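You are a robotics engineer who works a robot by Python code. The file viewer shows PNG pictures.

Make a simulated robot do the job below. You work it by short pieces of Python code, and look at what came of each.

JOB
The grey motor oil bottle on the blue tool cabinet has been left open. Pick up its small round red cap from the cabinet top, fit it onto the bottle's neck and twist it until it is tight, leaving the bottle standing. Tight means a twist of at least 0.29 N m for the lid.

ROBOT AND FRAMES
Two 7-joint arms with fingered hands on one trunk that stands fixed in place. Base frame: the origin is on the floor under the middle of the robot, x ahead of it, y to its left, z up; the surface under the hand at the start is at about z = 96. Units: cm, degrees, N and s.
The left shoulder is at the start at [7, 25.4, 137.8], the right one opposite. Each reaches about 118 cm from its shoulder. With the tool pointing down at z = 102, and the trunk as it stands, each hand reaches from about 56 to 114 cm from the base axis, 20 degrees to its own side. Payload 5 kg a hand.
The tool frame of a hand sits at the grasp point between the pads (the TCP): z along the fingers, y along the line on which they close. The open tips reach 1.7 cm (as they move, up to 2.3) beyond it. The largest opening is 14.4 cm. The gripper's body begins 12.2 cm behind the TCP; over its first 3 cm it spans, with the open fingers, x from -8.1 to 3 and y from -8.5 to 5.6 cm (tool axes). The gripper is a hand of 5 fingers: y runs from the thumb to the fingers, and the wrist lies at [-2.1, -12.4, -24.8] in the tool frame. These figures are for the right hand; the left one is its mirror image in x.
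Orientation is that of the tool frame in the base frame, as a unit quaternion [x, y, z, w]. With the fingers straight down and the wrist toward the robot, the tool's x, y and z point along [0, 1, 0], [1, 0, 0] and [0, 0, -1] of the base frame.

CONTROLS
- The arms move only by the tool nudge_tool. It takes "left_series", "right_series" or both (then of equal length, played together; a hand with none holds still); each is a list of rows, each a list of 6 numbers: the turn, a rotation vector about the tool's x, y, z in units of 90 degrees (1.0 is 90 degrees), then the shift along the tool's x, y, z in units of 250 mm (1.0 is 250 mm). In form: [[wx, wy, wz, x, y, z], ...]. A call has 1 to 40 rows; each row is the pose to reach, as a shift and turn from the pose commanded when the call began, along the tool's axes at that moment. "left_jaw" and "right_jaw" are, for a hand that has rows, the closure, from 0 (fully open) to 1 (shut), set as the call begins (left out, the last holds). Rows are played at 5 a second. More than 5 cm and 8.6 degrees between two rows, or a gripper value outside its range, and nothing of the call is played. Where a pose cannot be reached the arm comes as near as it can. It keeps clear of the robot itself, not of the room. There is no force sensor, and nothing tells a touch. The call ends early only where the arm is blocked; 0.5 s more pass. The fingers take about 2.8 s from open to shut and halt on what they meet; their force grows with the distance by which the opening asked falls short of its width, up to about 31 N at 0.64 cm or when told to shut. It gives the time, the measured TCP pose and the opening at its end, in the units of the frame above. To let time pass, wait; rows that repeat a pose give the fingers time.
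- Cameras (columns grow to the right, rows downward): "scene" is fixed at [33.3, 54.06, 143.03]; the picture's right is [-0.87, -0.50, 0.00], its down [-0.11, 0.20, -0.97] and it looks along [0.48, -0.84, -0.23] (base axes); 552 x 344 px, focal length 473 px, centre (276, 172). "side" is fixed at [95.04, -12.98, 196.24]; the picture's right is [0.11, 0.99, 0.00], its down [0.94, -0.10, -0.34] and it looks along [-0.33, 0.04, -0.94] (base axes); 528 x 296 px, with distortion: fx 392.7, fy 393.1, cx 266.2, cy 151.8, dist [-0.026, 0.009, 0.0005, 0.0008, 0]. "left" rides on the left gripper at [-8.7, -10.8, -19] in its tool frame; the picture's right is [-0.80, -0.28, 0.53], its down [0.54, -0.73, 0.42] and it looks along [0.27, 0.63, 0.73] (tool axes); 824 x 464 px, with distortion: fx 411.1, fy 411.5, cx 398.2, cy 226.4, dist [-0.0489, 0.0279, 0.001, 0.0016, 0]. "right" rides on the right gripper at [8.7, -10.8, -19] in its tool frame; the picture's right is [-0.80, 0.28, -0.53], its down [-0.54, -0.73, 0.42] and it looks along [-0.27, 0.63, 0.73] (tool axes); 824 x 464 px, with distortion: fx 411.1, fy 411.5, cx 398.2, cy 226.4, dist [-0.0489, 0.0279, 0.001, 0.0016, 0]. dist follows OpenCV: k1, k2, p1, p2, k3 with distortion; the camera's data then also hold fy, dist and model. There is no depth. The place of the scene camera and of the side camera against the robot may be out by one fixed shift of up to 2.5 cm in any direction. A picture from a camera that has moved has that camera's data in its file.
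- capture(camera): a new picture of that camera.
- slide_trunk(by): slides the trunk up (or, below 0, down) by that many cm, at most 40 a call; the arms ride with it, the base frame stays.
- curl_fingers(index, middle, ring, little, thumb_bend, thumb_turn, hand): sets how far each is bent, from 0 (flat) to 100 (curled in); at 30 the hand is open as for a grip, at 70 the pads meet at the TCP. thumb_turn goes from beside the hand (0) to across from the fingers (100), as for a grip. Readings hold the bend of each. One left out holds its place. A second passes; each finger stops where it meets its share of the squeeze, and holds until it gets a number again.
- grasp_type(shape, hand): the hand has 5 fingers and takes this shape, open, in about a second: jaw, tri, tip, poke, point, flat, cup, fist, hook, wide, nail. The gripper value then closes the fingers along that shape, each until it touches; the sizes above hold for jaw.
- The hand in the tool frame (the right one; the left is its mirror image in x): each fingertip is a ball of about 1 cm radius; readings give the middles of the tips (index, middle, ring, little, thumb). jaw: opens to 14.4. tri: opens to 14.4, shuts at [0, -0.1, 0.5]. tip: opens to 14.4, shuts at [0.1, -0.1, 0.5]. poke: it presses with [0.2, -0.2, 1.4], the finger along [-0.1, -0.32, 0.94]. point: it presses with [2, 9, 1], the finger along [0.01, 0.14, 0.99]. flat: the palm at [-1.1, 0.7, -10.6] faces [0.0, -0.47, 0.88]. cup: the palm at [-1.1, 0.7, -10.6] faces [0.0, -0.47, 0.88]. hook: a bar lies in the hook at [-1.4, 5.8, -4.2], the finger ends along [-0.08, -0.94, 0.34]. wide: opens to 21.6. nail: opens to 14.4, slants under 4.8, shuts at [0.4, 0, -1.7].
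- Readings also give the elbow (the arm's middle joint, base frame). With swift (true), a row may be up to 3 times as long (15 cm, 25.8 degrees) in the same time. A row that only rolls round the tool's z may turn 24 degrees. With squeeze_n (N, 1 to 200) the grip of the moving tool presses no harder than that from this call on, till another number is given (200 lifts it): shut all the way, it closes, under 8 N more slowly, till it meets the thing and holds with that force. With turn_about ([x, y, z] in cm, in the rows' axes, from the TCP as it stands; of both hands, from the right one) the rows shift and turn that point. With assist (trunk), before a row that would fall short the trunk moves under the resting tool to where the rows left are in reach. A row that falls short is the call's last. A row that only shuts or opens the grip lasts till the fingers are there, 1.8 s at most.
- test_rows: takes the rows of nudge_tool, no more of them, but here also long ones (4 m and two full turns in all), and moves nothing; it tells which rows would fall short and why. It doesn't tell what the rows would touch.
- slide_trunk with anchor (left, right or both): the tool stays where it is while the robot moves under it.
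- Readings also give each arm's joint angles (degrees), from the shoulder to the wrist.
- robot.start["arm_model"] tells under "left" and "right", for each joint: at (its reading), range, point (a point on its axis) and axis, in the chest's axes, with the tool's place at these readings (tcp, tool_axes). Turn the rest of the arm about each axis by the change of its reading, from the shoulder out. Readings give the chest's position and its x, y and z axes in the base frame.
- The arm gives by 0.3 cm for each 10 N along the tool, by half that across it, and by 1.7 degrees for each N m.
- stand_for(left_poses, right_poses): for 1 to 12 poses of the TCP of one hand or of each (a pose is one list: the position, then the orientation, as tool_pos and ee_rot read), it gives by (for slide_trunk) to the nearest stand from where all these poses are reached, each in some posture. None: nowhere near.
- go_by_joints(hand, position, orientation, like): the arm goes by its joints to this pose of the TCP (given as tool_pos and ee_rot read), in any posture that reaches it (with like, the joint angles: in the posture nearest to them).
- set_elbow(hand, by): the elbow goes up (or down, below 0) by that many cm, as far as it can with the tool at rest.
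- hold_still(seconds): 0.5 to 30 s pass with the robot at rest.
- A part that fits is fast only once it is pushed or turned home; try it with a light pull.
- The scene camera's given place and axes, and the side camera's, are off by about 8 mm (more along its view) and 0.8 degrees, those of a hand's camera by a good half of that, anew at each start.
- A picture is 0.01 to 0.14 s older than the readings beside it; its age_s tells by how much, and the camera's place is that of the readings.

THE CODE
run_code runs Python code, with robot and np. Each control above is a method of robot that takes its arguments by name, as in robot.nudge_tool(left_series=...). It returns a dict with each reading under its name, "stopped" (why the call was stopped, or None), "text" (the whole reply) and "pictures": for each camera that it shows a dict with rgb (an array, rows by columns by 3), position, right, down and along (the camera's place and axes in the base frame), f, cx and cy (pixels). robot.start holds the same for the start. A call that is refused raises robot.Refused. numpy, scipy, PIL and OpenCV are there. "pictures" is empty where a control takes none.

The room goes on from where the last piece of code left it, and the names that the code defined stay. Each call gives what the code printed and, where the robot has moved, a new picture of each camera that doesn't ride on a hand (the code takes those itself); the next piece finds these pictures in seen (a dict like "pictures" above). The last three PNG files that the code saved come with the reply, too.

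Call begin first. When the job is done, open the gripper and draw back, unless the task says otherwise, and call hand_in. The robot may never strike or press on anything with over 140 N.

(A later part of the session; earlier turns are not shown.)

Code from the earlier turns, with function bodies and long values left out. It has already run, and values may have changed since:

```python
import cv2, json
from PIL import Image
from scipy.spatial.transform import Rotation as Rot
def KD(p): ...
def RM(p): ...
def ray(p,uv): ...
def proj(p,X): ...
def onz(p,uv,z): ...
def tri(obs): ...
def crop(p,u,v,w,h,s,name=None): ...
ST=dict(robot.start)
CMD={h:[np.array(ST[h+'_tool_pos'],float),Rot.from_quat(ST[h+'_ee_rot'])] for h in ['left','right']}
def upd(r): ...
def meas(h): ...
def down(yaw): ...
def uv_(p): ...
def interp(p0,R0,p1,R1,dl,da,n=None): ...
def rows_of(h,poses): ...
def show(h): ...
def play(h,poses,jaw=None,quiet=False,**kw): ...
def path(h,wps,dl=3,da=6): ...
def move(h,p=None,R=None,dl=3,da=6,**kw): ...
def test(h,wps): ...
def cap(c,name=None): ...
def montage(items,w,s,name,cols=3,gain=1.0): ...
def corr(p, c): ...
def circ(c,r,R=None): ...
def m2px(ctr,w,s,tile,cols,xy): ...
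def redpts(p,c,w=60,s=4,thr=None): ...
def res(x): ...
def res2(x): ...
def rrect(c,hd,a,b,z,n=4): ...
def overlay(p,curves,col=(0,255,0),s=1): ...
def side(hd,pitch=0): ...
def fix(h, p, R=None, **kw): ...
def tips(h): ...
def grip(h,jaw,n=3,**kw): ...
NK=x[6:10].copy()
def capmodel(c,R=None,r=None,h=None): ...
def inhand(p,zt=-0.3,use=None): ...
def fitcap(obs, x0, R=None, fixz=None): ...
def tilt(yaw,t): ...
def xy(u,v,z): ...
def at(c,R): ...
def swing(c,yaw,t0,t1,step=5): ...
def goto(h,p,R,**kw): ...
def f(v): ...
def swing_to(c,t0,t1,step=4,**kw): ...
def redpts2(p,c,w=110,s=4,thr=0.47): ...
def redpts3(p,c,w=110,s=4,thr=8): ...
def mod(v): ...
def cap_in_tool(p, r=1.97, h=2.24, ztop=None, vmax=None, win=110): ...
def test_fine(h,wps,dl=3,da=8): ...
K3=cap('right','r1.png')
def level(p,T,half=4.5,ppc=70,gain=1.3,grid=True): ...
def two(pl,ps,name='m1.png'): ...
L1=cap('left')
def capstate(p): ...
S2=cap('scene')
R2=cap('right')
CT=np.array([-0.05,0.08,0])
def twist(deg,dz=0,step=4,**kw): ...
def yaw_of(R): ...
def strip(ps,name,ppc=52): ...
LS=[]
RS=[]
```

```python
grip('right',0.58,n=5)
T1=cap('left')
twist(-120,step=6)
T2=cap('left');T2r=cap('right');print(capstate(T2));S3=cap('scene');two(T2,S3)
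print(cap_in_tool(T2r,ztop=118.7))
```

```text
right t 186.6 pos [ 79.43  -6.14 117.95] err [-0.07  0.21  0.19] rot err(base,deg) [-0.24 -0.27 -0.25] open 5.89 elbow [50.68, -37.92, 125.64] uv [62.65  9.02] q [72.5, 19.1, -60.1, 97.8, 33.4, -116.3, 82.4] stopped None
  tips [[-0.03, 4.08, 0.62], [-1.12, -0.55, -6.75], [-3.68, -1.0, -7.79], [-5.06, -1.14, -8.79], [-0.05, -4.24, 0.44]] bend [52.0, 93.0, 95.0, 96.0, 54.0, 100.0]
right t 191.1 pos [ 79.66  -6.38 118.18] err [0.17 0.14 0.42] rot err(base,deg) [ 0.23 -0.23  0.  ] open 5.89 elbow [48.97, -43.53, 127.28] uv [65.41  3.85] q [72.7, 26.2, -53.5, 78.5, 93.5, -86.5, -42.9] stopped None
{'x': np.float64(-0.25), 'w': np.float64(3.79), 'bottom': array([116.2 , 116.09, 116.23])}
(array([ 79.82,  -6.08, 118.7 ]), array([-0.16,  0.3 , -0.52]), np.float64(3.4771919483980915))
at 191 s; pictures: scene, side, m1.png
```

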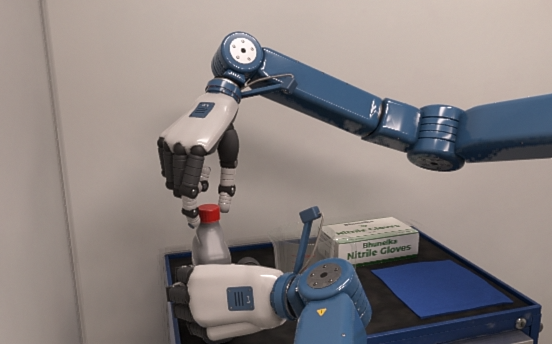

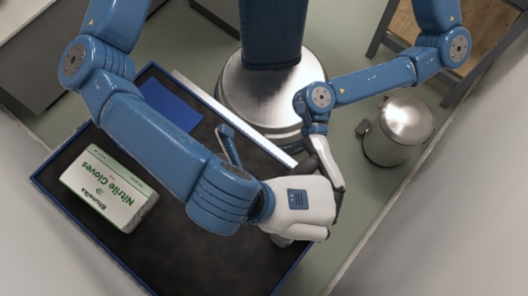

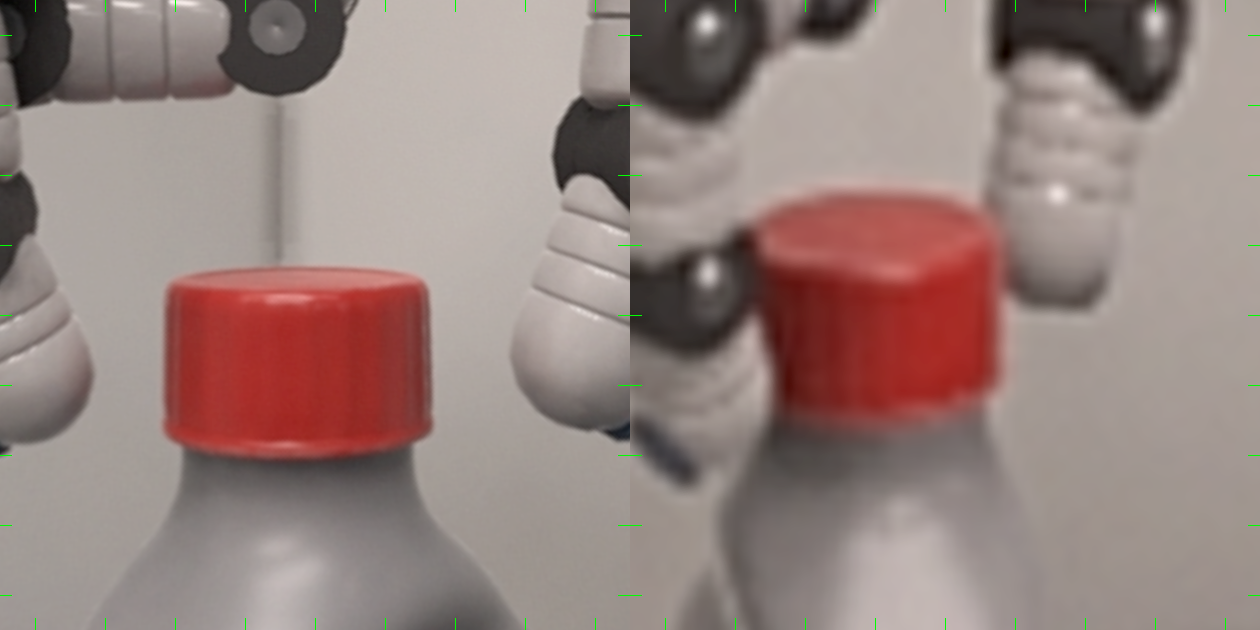

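```python
def rel_twist():
    return [round(float(np.degrees((meas(h)[1]*CMD[h][1].inv()).as_rotvec()[2])),2) for h in('right','left')]
def stroke(steps,dz=-0.04,tag='m'):
    LS=[];RS=[cap('right')]
    for d in steps:
        r=twist(d,dz=dz*d/30,quiet=True)
        p=cap('left');LS.append(p);RS.append(cap('right'))
        pm=meas('right')[0]
        print('yaw',round(yaw_of(meas('right')[1]),1),'lag',rel_twist(),'pos',pm,'err',pm-CMD['right'][0],'open',ST['right_opening'],capstate(p)['bottom'],'L',ST['left_tool_pos'],ST['right_fingertips'][0],ST['right_fingertips'][1],ST['right_fingertips'][4],'q6',ST['right_joint angles'][5])
        if r['stopped']:break
    return LS,RS
move('right',CMD['right'][0]+[0,0.1,0])
grip('right',1.0,n=6,squeeze_n=8)
LS,RS=stroke([30,30,30,25])
strip(LS,'m1.png');montage([(k,(387,315)) for k in RS],100,3,'m2.png',cols=5,gain=1.3);
```

```text
right t 191.5 pos [ 79.58  -6.25 117.92] err [0.09 0.17 0.16] rot err(base,deg) [ 0.23 -0.23 -0.11] open 5.89 elbow [49.15, -43.45, 127.6] uv [65.48  4.03] q [72.7, 26.1, -53.5, 78.5, 93.4, -86.4, -42.7] stopped None
right t 194.3 pos [ 79.57  -6.24 117.9 ] err [0.08 0.18 0.14] rot err(base,deg) [ 0.23 -0.34 -0.11] open 3.32 elbow [49.15, -43.45, 127.6] uv [65.48  4.03] q [72.7, 26.1, -53.5, 78.5, 93.4, -86.4, -42.7] stopped None
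  tips [[0.01, 2.7, 0.59], [-1.16, -0.34, -8.28], [-3.6, -0.73, -9.28], [-5.14, -0.79, -9.98], [-0.07, -2.88, 0.41]] bend [61.0, 100.0, 100.0, 100.0, 60.0, 100.0]
yaw 60.1 lag [0.09, 0.05] pos [ 79.59  -6.29 117.92] err [0.13 0.09 0.2 ] open 3.28 [116.23 116.1  116.2 ] L [79.57, -6.08, 106.62] [0.01, 2.7, 0.59] [-1.16, -0.34, -8.28] [-0.07, -2.88, 0.41] q6 -77.2
yaw 29.6 lag [-0.41, 0.05] pos [ 79.59  -6.26 117.9 ] err [0.14 0.07 0.22] open 3.27 [116.37 116.07 116.14] L [79.54, -6.07, 106.62] [0.01, 2.7, 0.59] [-1.16, -0.34, -8.28] [-0.09, -2.93, 0.4] q6 -81.1
yaw -0.0 lag [-0.0, 0.04] pos [ 79.47  -6.22 117.9 ] err [0.01 0.07 0.26] open 3.28 [116.23    nan    nan] L [79.48, -6.13, 106.57] [0.01, 2.7, 0.59] [-1.16, -0.34, -8.28] [0.1, -2.9, 0.45] q6 -96.0
yaw -25.0 lag [-0.0, 0.04] pos [ 79.52  -6.13 117.82] err [0.03 0.13 0.21] open 3.32 [   nan 116.09    nan] L [79.63, -5.95, 106.75] [0.01, 2.7, 0.59] [-1.16, -0.34, -8.28] [0.1, -2.9, 0.45] q6 -110.5
at 203 s; pictures: scene, side, m1.png, m2.png
```

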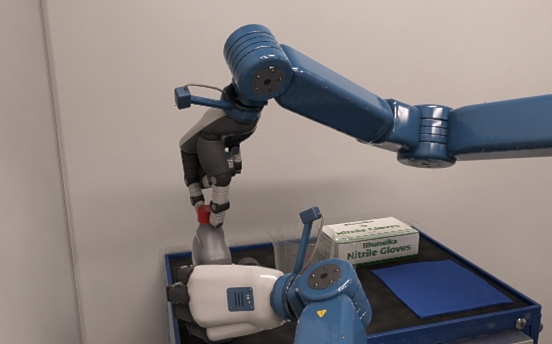

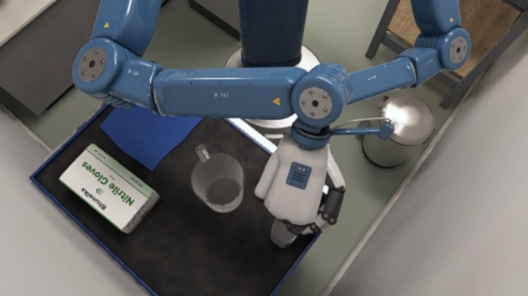

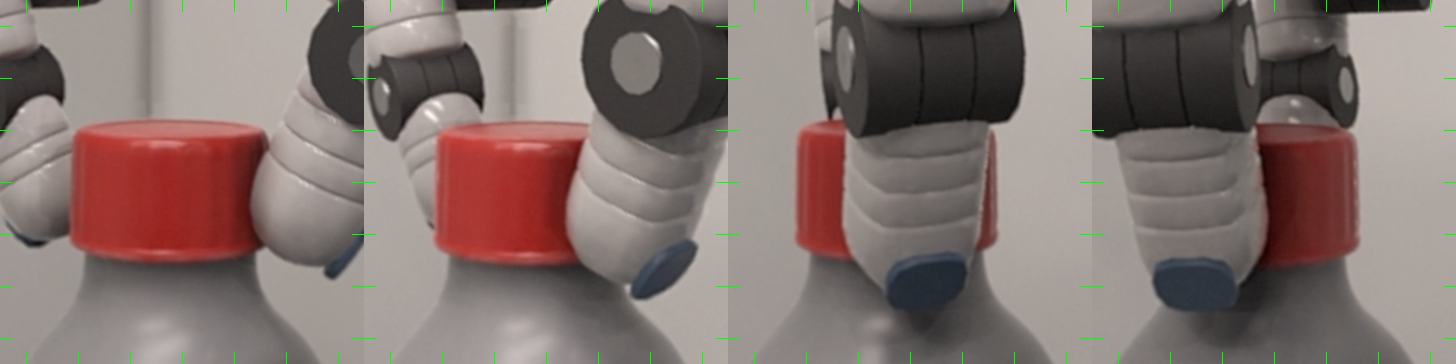

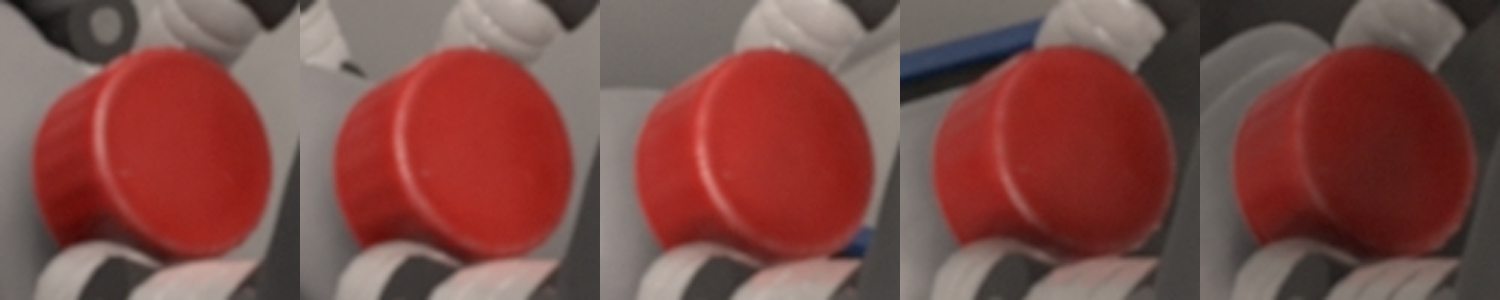

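```python
grip('right',0.58,n=5)
twist(-115,step=6)
T3=cap('left');print(capstate(T3));S4=cap('scene');two(T3,S4,'m3.png')
```

```text
right t 205.4 pos [ 79.57  -6.07 117.75] err [0.08 0.19 0.14] rot err(base,deg) [-0.13 -0.22  0.09] open 5.95 elbow [50.64, -40.21, 128.17] uv [64.24  7.38] q [75.6, 22.3, -64.7, 99.0, 38.9, -110.5, 81.9] stopped None
  tips [[-0.01, 4.07, 0.54], [-1.33, -0.65, -6.68], [-3.58, -0.99, -7.96], [-5.12, -1.14, -8.87], [0.05, -4.18, 0.44]] bend [52.0, 93.0, 95.0, 96.0, 53.0, 100.0]
right t 209.8 pos [ 79.7   -6.2  117.85] err [0.21 0.22 0.24] rot err(base,deg) [ 0.11  0.   -0.  ] open 5.95 elbow [48.75, -43.8, 127.83] uv [65.44  3.5 ] q [73.6, 26.6, -55.3, 78.3, 94.7, -85.5, -42.9] stopped None
{'x': np.float64(-0.07), 'w': np.float64(3.77), 'bottom': array([116.26, 116.13, 116.27])}
at 210 s; pictures: scene, side, m3.png
```

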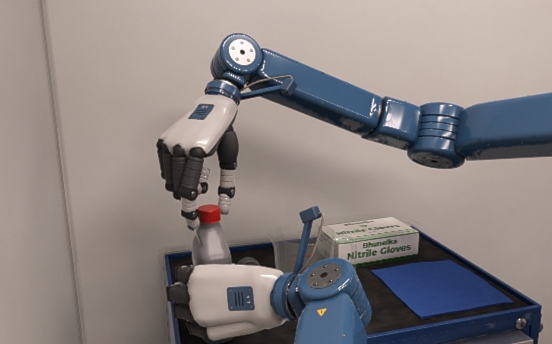

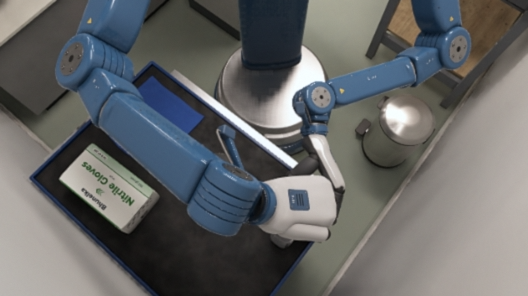

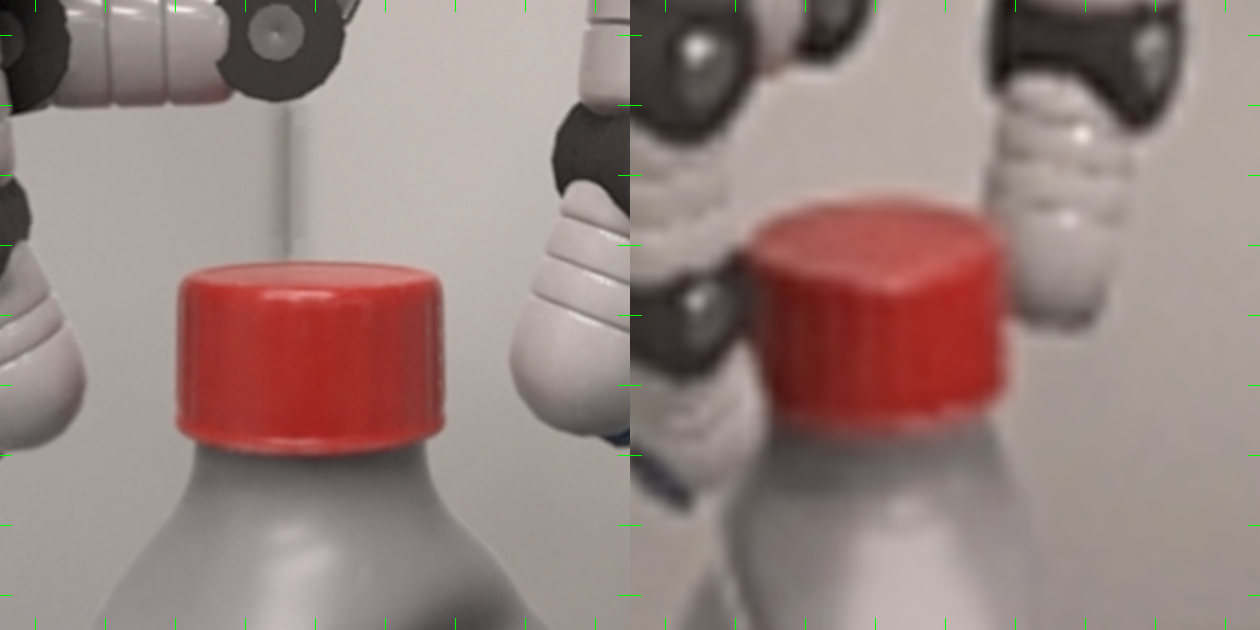

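```python
def marks(ps,name,c=(387,315),w=96,s=4,cols=3):
    ts=[]
    for p in ps:
        t=p['rgb'][c[1]-w//2:c[1]+w//2,c[0]-w//2:c[0]+w//2].astype(np.float32)
        g=t[...,1]+t[...,2]+t[...,0]*.5;g=cv2.GaussianBlur(g,(0,0),.7)
        hp=g-cv2.medianBlur(np.clip(g/2.5,0,255).astype(np.uint8),9).astype(np.float32)*2.5
        o=np.clip(t*.8+hp[...,None]*6,0,255).astype(np.uint8)
        ts.append(cv2.resize(o,None,fx=s,fy=s,interpolation=cv2.INTER_CUBIC))
    while len(ts)%cols: ts.append(ts[0]*0)
    Image.fromarray(np.vstack([np.hstack(ts[i:i+cols]) for i in range(0,len(ts),cols)])).save(name)
move('right',CMD['right'][0]+[-0.08,-0.05,0])
grip('right',1.0,n=6,squeeze_n=10)
LS,RS=stroke([23,23,23,23,23])
montage([(k,(555,175)) for k in [T2,T3]+LS[:1]+LS[-1:]],150,2.4,'m1.png',cols=4,gain=1.3);marks(RS,'m2.png')
```

```text
right t 210.3 pos [ 79.43  -6.29 117.67] err [0.02 0.18 0.06] rot err(base,deg) [-0.    0.23 -0.23] open 5.95 elbow [48.67, -43.87, 127.74] uv [65.44  3.39] q [73.5, 26.7, -55.3, 78.6, 94.6, -85.5, -42.6] stopped None
right t 212.9 pos [ 79.43  -6.26 117.67] err [0.02 0.21 0.06] rot err(base,deg) [ 0.11  0.23 -0.34] open 3.35 elbow [48.67, -43.87, 127.74] uv [65.44  3.39] q [73.5, 26.7, -55.3, 78.5, 94.6, -85.4, -42.6] stopped None
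  tips [[0.07, 2.64, 0.65], [-1.21, -0.54, -8.15], [-3.59, -0.92, -9.22], [-5.15, -0.84, -9.92], [0.04, -2.93, 0.4]] bend [60.0, 100.0, 100.0, 100.0, 60.0, 100.0]
yaw 67.2 lag [0.16, -0.12] pos [ 79.52  -6.25 117.69] err [0.13 0.19 0.11] open 3.29 [116.14 115.99 116.09] L [79.63, -6.12, 106.63] [0.07, 2.64, 0.65] [-1.26, -0.3, -8.34] [-0.17, -2.91, 0.41] q6 -76.7
yaw 44.5 lag [0.46, -0.4] pos [ 79.32  -6.17 117.74] err [-0.05  0.24  0.19] open 3.4 [116.27 116.07 116.19] L [79.58, -6.15, 106.63] [0.04, 2.53, 0.62] [-1.26, -0.3, -8.34] [-0.23, -2.87, 0.41] q6 -75.1
yaw 21.2 lag [0.19, -0.49] pos [ 79.45  -6.06 117.71] err [0.08 0.31 0.19] open 3.13 [116.37    nan    nan] L [79.63, -6.38, 106.66] [0.03, 2.33, 0.53] [-1.26, -0.3, -8.34] [0.32, -2.61, 0.36] q6 -82.2
yaw -1.6 lag [0.38, -0.54] pos [ 79.54  -5.81 117.75] err [0.16 0.52 0.26] open 2.93 [   nan 116.03    nan] L [79.51, -6.51, 106.89] [0.22, 1.76, 0.43] [-1.26, -0.3, -8.34] [0.34, -2.28, 0.38] q6 -95.3
yaw -24.8 lag [0.25, -0.62] pos [ 79.62  -5.82 117.73] err [0.21 0.49 0.27] open 2.71 [116.06 115.87 115.96] L [79.41, -6.48, 106.85] [0.25, 1.37, 0.27] [-1.26, -0.3, -8.34] [0.22, -2.01, 0.19] q6 -108.6
at 221 s; pictures: scene, side, m1.png, m2.png
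```

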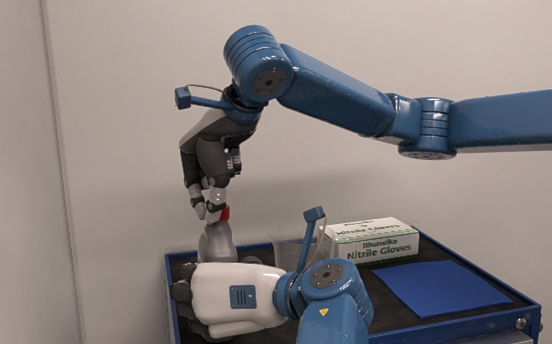

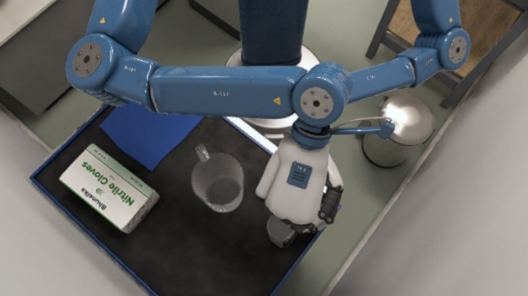

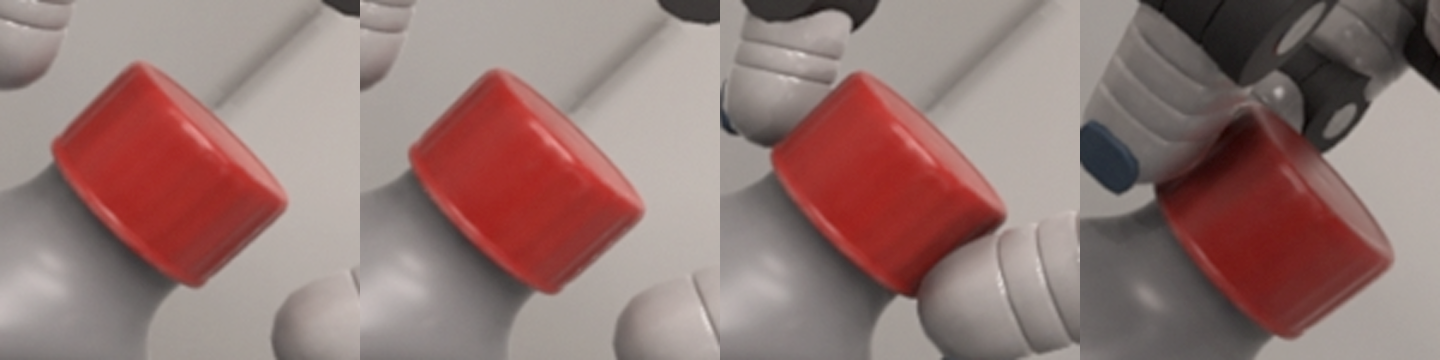

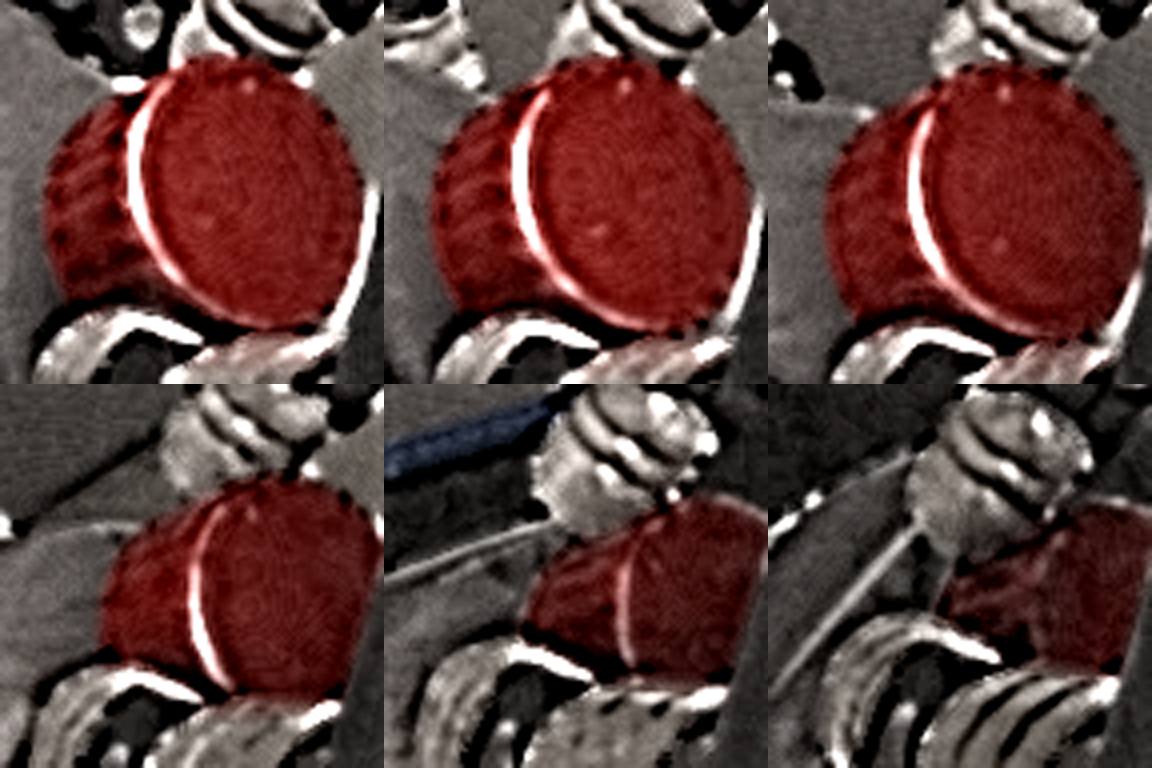

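```python
print(ST['left_fingertips'],ST['left_opening'])
grip('right',0.45,n=6)
move('right',CMD['right'][0]+[0,0,5],dl=1)
twist(-65,step=6)
U1=cap('left','l1.png');U1r=cap('right','r1.png');S5=cap('scene');two(U1,S5,'m3.png');show('left');print(ST['left_fingertips'],ST['left_opening'])
```

```text
[[-0.85, 3.0, 0.42], [1.65, 3.19, 0.53], [3.73, 3.29, 0.0], [5.97, 3.12, -1.7], [0.09, -4.11, 0.42]] 4.38
right t 223.6 pos [ 79.45  -6.11 117.69] err [0.04 0.2  0.23] rot err(base,deg) [ 0.03 -0.25 -0.16] open 7.92 elbow [50.39, -40.7, 129.3] uv [64.41  6.85] q [77.5, 23.2, -67.5, 99.4, 41.2, -109.1, 84.2] stopped None
  tips [[-0.03, 5.04, 0.45], [-1.27, -0.61, -6.68], [-3.51, -0.99, -7.88], [-5.19, -1.16, -8.85], [-0.02, -5.15, 0.42]] bend [48.0, 93.0, 95.0, 96.0, 48.0, 100.0]
right t 225.2 pos [ 79.57  -6.18 122.47] err [0.16 0.13 0.01] rot err(base,deg) [ 0.03 -0.25 -0.16] open 7.92 elbow [50.7, -41.81, 136.43] uv [65.41  6.29] q [87.2, 24.7, -74.1, 98.3, 50.5, -106.6, 87.4] stopped None
right t 227.9 pos [ 79.45  -6.41 122.63] err [ 0.08 -0.01  0.17] rot err(base,deg) [ 0.06 -0.41 -0.05] open 7.92 elbow [47.01, -49.74, 134.16] uv [68.41 -1.93] q [82.1, 35.3, -67.2, 97.6, 72.6, -73.6, 19.9] stopped None
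l1.png id 105
r1.png id 106
left t 227.9 pos [ 79.61  -6.08 106.55] err [-0.03  0.19  0.25] rot err(base,deg) [ 0.1   0.07 -0.03] open 4.46 elbow [35.86, 40.64, 104.84] uv [-3.38 54.09] q [38.9, 22.9, -64.7, 109.7, -23.8, -70.8, 148.8] stopped None
[[-0.84, 3.42, 0.55], [1.55, 3.49, 0.63], [4.0, 3.41, -0.03], [6.03, 3.21, -1.73], [0.01, -3.82, 0.49]] 4.46
at 228 s; pictures: scene, side, l1.png, r1.png, m3.png
```

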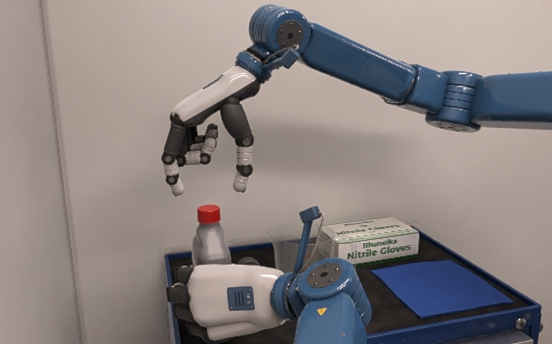

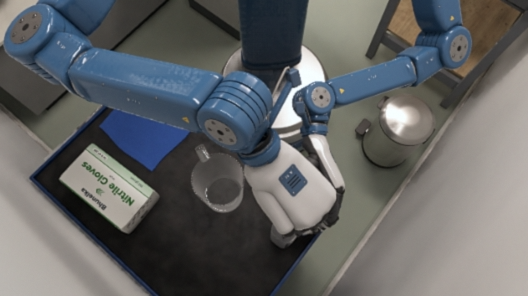

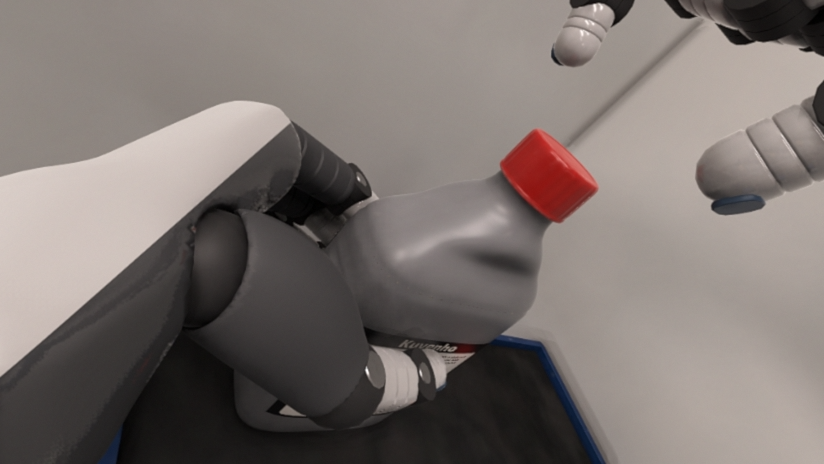

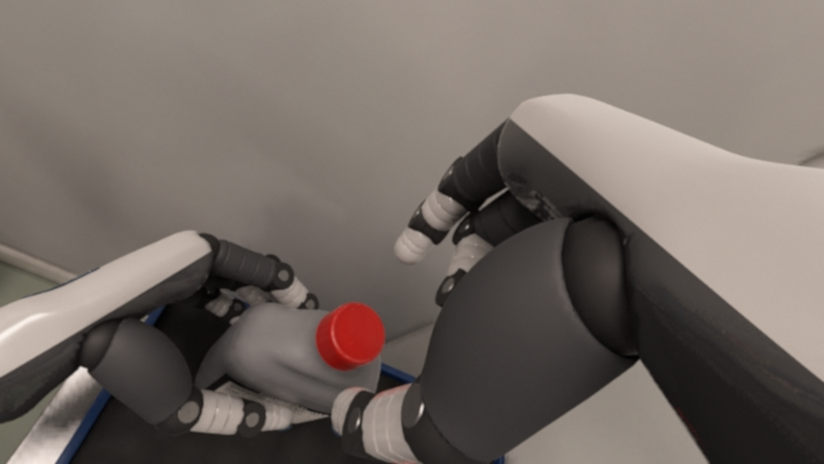

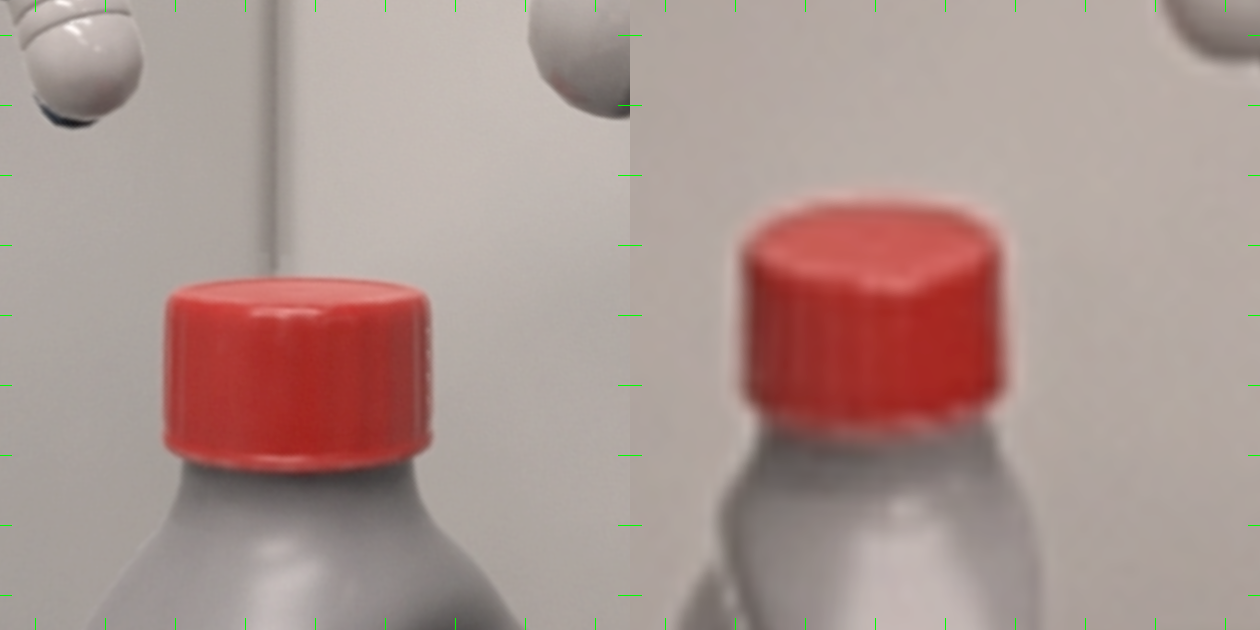

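```python
upd(robot.grasp_type(shape='tri',hand='right'))
goto('right',(79.6,-6.2,122),down(75),jaw=0.52)
V0=cap('right');print(cap_in_tool(V0,r=1.92,h=2.15,ztop=118.45,win=150))
goto('right',(79.6,-6.2,118.0),down(75),dl=1)
V1=cap('right','r1.png');V1l=cap('left');two(V1l,cap('scene'),'m3.png')
print(cap_in_tool(V1,r=1.92,h=2.15,ztop=118.45),tips('right')[[0,1,4]])
```

```text
right t 230.5 pos [ 79.52  -6.2  121.99] err [0.04 0.1  0.17] rot err(base,deg) [-0.16 -0.33  0.05] open 7.49 elbow [48.16, -46.84, 132.56] uv [67.18  0.93] q [79.7, 31.3, -62.3, 84.8, 93.6, -77.2, -24.9] stopped None
(array([ 79.71,  -6.21, 118.45]), array([-0.16,  0.04,  3.54]), np.float64(2.6890522723113457))
right t 231.8 pos [ 79.56  -6.1  117.96] err [0.   0.2  0.13] rot err(base,deg) [-0.26 -0.2  -0.06] open 6.89 elbow [47.81, -47.56, 130.91] uv [67.44  0.18] q [77.4, 31.9, -63.8, 85.6, 92.5, -74.5, -25.6] stopped None
r1.png id 109
(array([ 79.74,  -6.2 , 118.45]), array([-0.2 , -0.05, -0.49]), np.float64(2.872263660711773)) [[ 79.59  -1.61 117.35]
 [ 82.01  -2.1  117.35]
 [ 78.36 -10.57 117.6 ]]
at 232 s; pictures: scene, side, r1.png, m3.png
```

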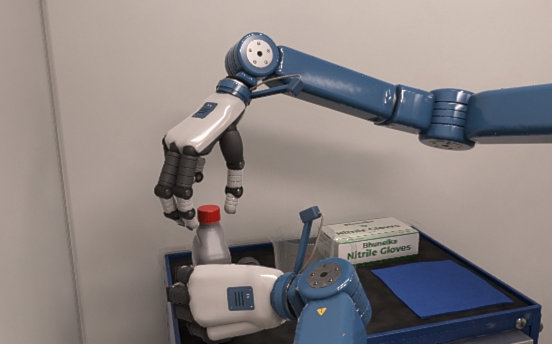

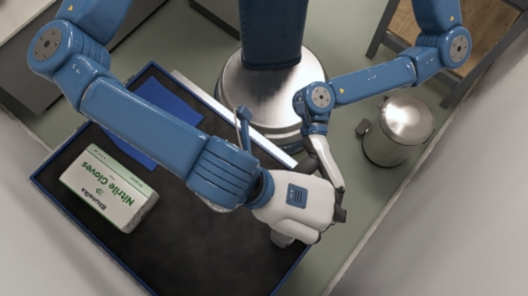

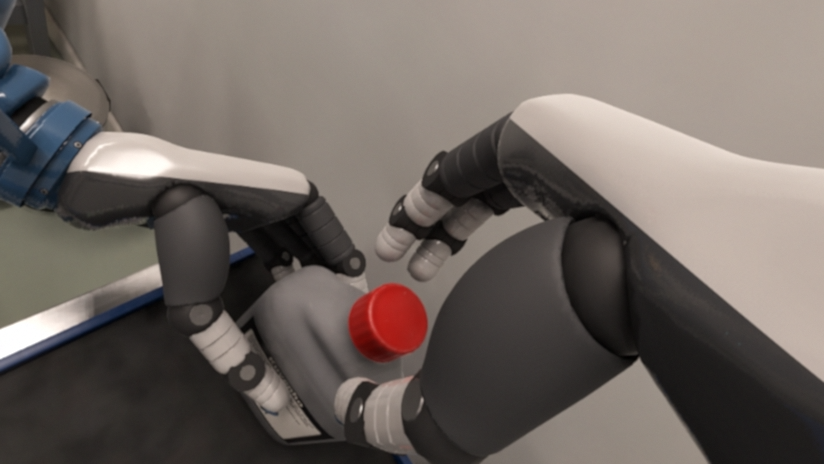

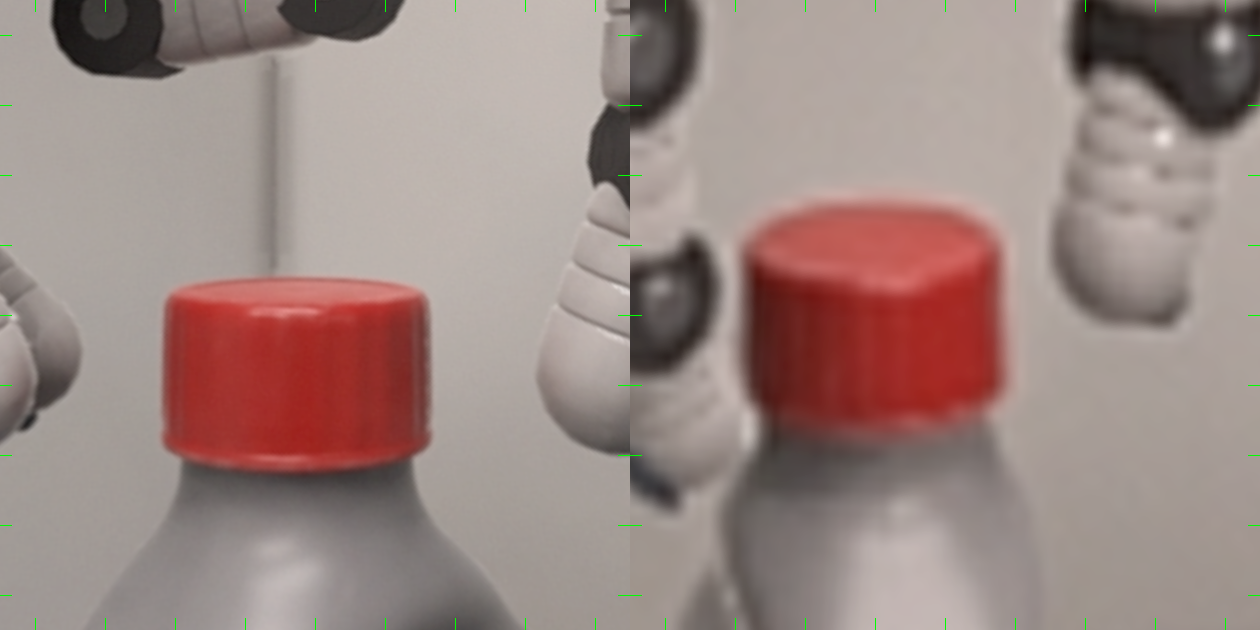

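```python
move('right',CMD['right'][0]+CMD['right'][1].apply([-0.15,-0.12,0]))
grip('right',1.0,n=8,squeeze_n=8)
grip('right',1.0,n=5,squeeze_n=25)
CT=np.array([0,0.05,0])
X0l=cap('left');X0r=cap('right');print('lag at rest',rel_twist())
LS,RS=stroke([5,5,5,5],dz=0)
montage([(k,(480,250)) for k in [X0l]+LS],300,1,'m1.png',cols=5,gain=1.3);marks(RS,'m2.png')
```

```text
right t 232.5 pos [ 79.63  -6.29 118.  ] err [-0.04  0.17  0.17] rot err(base,deg) [-0.13 -0.1  -0.17] open 6.89 elbow [47.81, -47.56, 130.91] uv [67.44  0.18] q [77.3, 32.0, -63.7, 85.3, 92.6, -74.5, -25.9] stopped None
right t 235.5 pos [ 79.63  -6.26 118.  ] err [-0.04  0.2   0.17] rot err(base,deg) [-0.13 -0.1  -0.17] open 2.99 elbow [47.64, -47.55, 130.56] uv [67.31  0.06] q [77.3, 32.0, -63.7, 85.3, 92.6, -74.5, -25.9] stopped None
  tips [[1.3, 2.27, 0.72], [-1.24, 2.49, 0.52], [-3.66, -0.88, -9.08], [-5.22, -0.83, -9.88], [0.02, -2.86, 0.4]] bend [62.0, 62.0, 100.0, 100.0, 60.0, 100.0]
right t 237.0 pos [ 79.63  -6.27 118.  ] err [-0.04  0.19  0.17] rot err(base,deg) [-0.13 -0.1  -0.17] open 2.73 elbow [47.64, -47.55, 130.56] uv [67.31  0.06] q [77.3, 32.0, -63.7, 85.3, 92.5, -74.5, -25.8] stopped None
  tips [[1.29, 2.31, 0.57], [-1.15, 2.33, 0.54], [-3.56, -0.57, -9.31], [-5.26, -0.74, -10.04], [0.05, -2.75, 0.38]] bend [62.0, 63.0, 100.0, 100.0, 61.0, 100.0]
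lag at rest [-0.17, 0.06]
yaw 70.3 lag [0.3, -0.08] pos [ 79.75  -6.31 117.91] err [0.08 0.14 0.08] open 2.79 [116.1  115.99 116.11] L [79.65, -6.05, 106.54] [1.25, 2.21, 0.51] [-1.28, 2.47, 0.57] [-0.23, -2.69, 0.41] q6 -72.8
yaw 65.2 lag [0.18, -0.21] pos [ 79.77  -6.26 117.91] err [0.11 0.19 0.08] open 2.78 [116.16 116.03 116.16] L [79.65, -6.04, 106.55] [1.25, 2.21, 0.51] [-1.25, 2.49, 0.5] [-0.37, -2.64, 0.37] q6 -71.6
yaw 60.7 lag [0.71, -0.69] pos [ 79.78  -6.34 117.95] err [0.12 0.11 0.12] open 2.62 [116.3  116.16 116.29] L [79.64, -6.09, 106.55] [1.31, 2.09, 0.63] [-1.25, 2.49, 0.5] [-0.3, -2.86, 0.42] q6 -70.2
yaw 55.6 lag [0.56, -0.75] pos [ 79.77  -6.36 117.94] err [0.11 0.09 0.11] open 2.64 [116.17 116.   116.11] L [79.74, -6.18, 106.67] [1.34, 2.19, 0.6] [-1.25, 2.49, 0.5] [-0.22, -2.74, 0.37] q6 -69.8
at 241 s; pictures: scene, side, m1.png, m2.png
```

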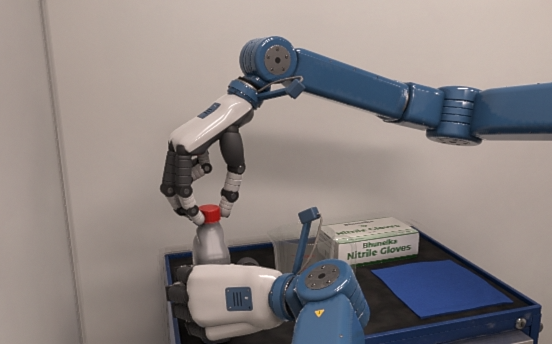

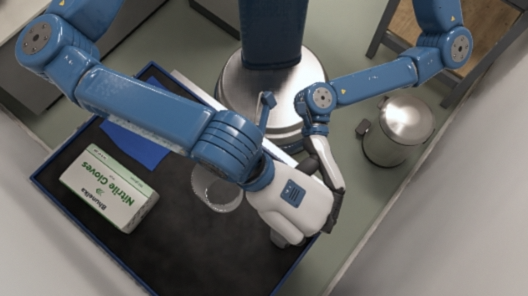

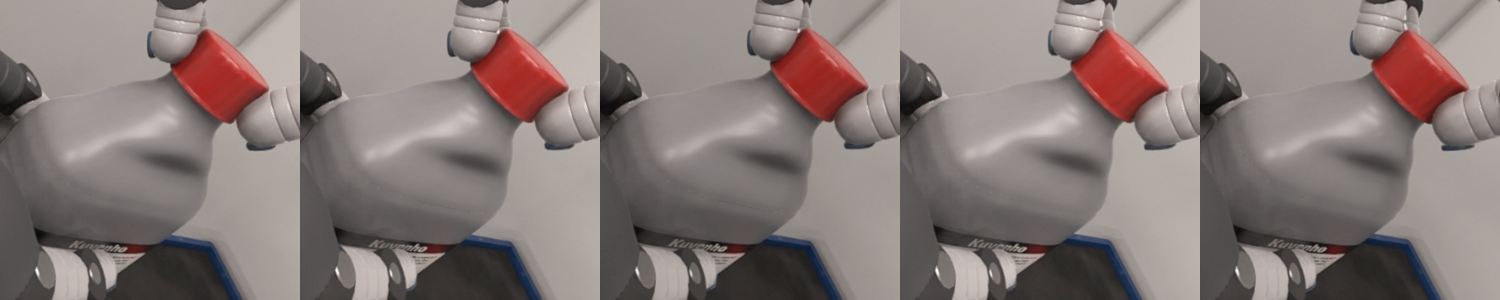

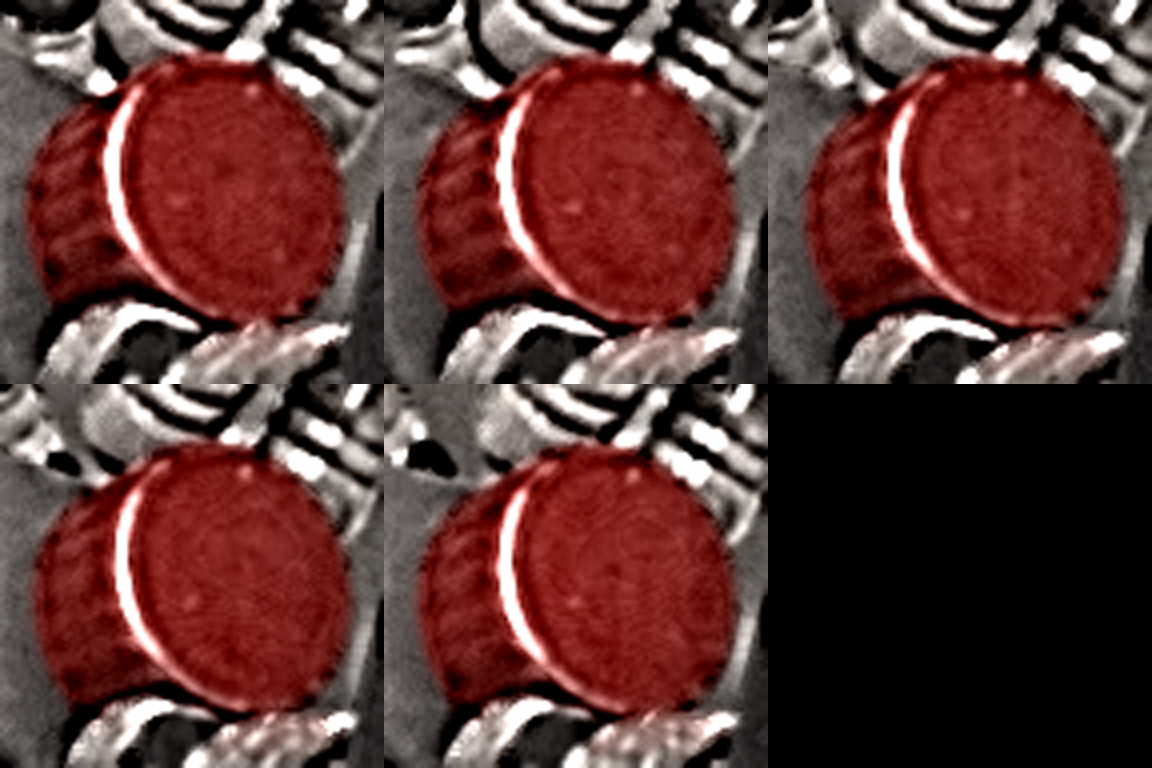

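```python
LS2,RS2=stroke([4,4,4],dz=0)
montage([(k,(480,250)) for k in [X0l]+LS2],300,1.2,'m1.png',cols=4,gain=1.3);marks(RS2,'m2.png',cols=4)
```

```text
yaw 51.9 lag [0.93, -0.91] pos [ 79.8   -6.33 117.94] err [0.15 0.12 0.11] open 2.64 [116.16 115.99 116.09] L [79.74, -6.19, 106.67] [1.34, 2.19, 0.6] [-1.25, 2.49, 0.5] [-0.22, -2.74, 0.37] q6 -69.5
yaw 48.2 lag [1.16, -1.26] pos [ 79.77  -6.34 117.93] err [0.12 0.1  0.1 ] open 2.63 [116.31 116.14 116.24] L [79.73, -6.22, 106.67] [1.28, 2.07, 0.53] [-1.25, 2.49, 0.5] [-0.45, -2.82, 0.42] q6 -69.8
yaw 44.6 lag [1.57, -1.41] pos [ 79.73  -6.35 117.94] err [0.08 0.09 0.11] open 2.64 [116.24 116.07 116.14] L [79.62, -6.25, 106.69] [1.28, 2.07, 0.53] [-1.24, 2.48, 0.54] [-0.48, -2.82, 0.41] q6 -70.1
at 243 s; pictures: scene, side, m1.png, m2.png
```

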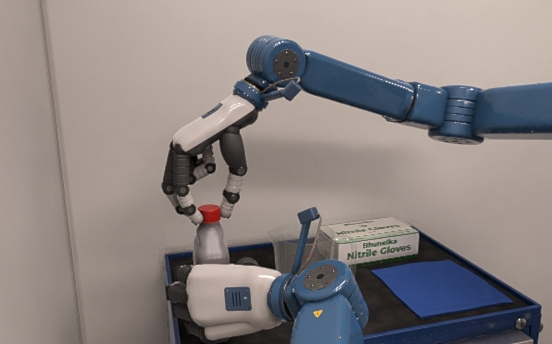

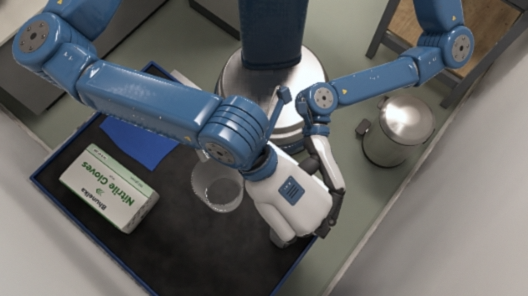

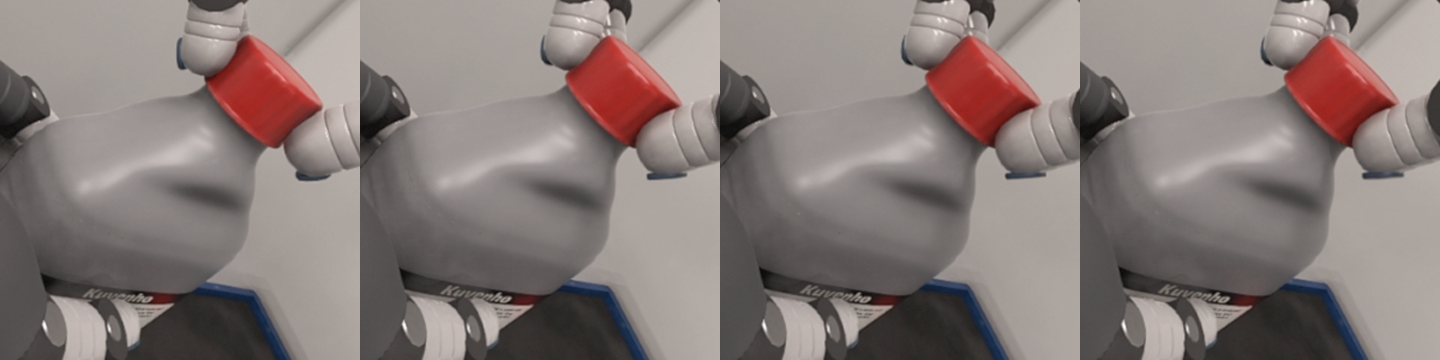

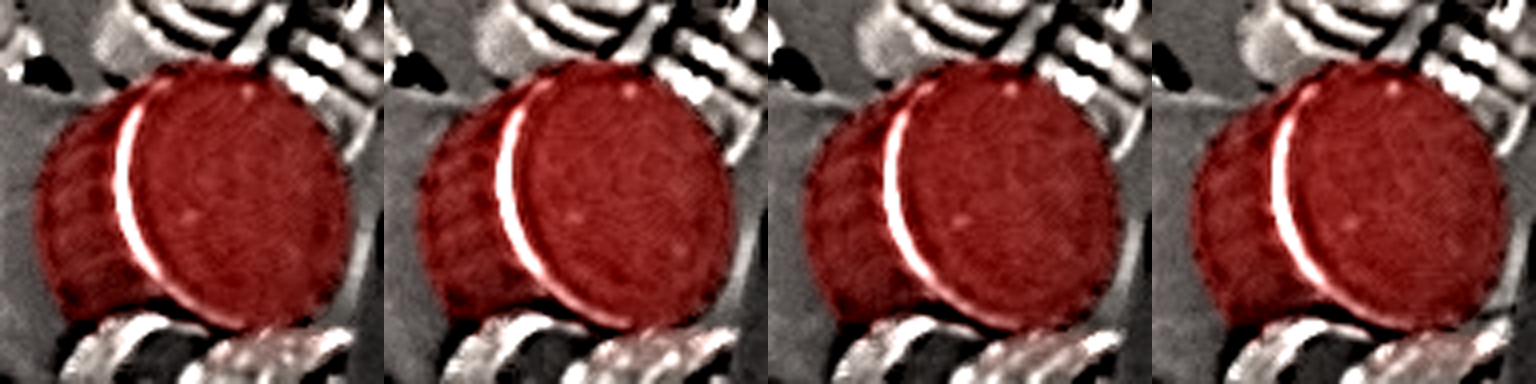

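```python
grip('right',1.0,n=3,squeeze_n=8)
grip('right',0.4,n=6)
print('lag after release',rel_twist())
move('right',CMD['right'][0]+[0,0,8],dl=1.5)
Y1=cap('left','l1.png');two(Y1,cap('scene'),'m3.png');show('left')
```

```text
right t 243.6 pos [ 79.63  -6.14 118.  ] err [-0.02  0.3   0.17] rot err(base,deg) [0.   0.   0.69] open 2.81 elbow [46.42, -49.7, 131.69] uv [67.97 -2.32] q [78.7, 35.5, -67.7, 96.7, 72.7, -70.4, 14.9] stopped None
  tips [[1.28, 2.07, 0.53], [-1.26, 2.51, 0.68], [-3.56, -0.57, -9.31], [-5.34, -0.72, -10.01], [-0.11, -2.9, 0.35]] bend [64.0, 62.0, 100.0, 100.0, 61.0, 100.0]
right t 246.6 pos [ 79.82  -6.41 118.03] err [0.17 0.03 0.2 ] rot err(base,deg) [ 0.06 -0.15  0.08] open 8.54 elbow [46.42, -49.7, 131.69] uv [67.97 -2.32] q [78.8, 35.5, -67.8, 96.9, 72.2, -70.5, 15.7] stopped None
  tips [[1.2, 5.31, 0.55], [-1.16, 5.34, 0.6], [-3.46, -1.03, -7.96], [-5.18, -1.16, -8.75], [0.02, -5.36, 0.41]] bend [46.0, 46.0, 95.0, 96.0, 46.0, 100.0]
lag after release [0.08, 0.01]
right t 248.2 pos [ 79.87  -6.27 126.11] err [0.22 0.17 0.28] rot err(base,deg) [ 0.06 -0.15  0.08] open 8.54 elbow [47.67, -48.7, 135.92] uv [68.14 -0.73] q [83.8, 34.0, -65.2, 94.9, 76.1, -75.7, 15.3] stopped None
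l1.png id 130
left t 248.2 pos [ 79.67  -6.13 106.61] err [0.03 0.14 0.31] rot err(base,deg) [-0.05 -0.14  0.07] open 4.62 elbow [35.63, 40.54, 104.97] uv [-3.47 53.86] q [38.8, 22.8, -64.8, 109.4, -24.1, -70.5, 149.0] stopped None
at 248 s; pictures: scene, side, l1.png, m3.png
```

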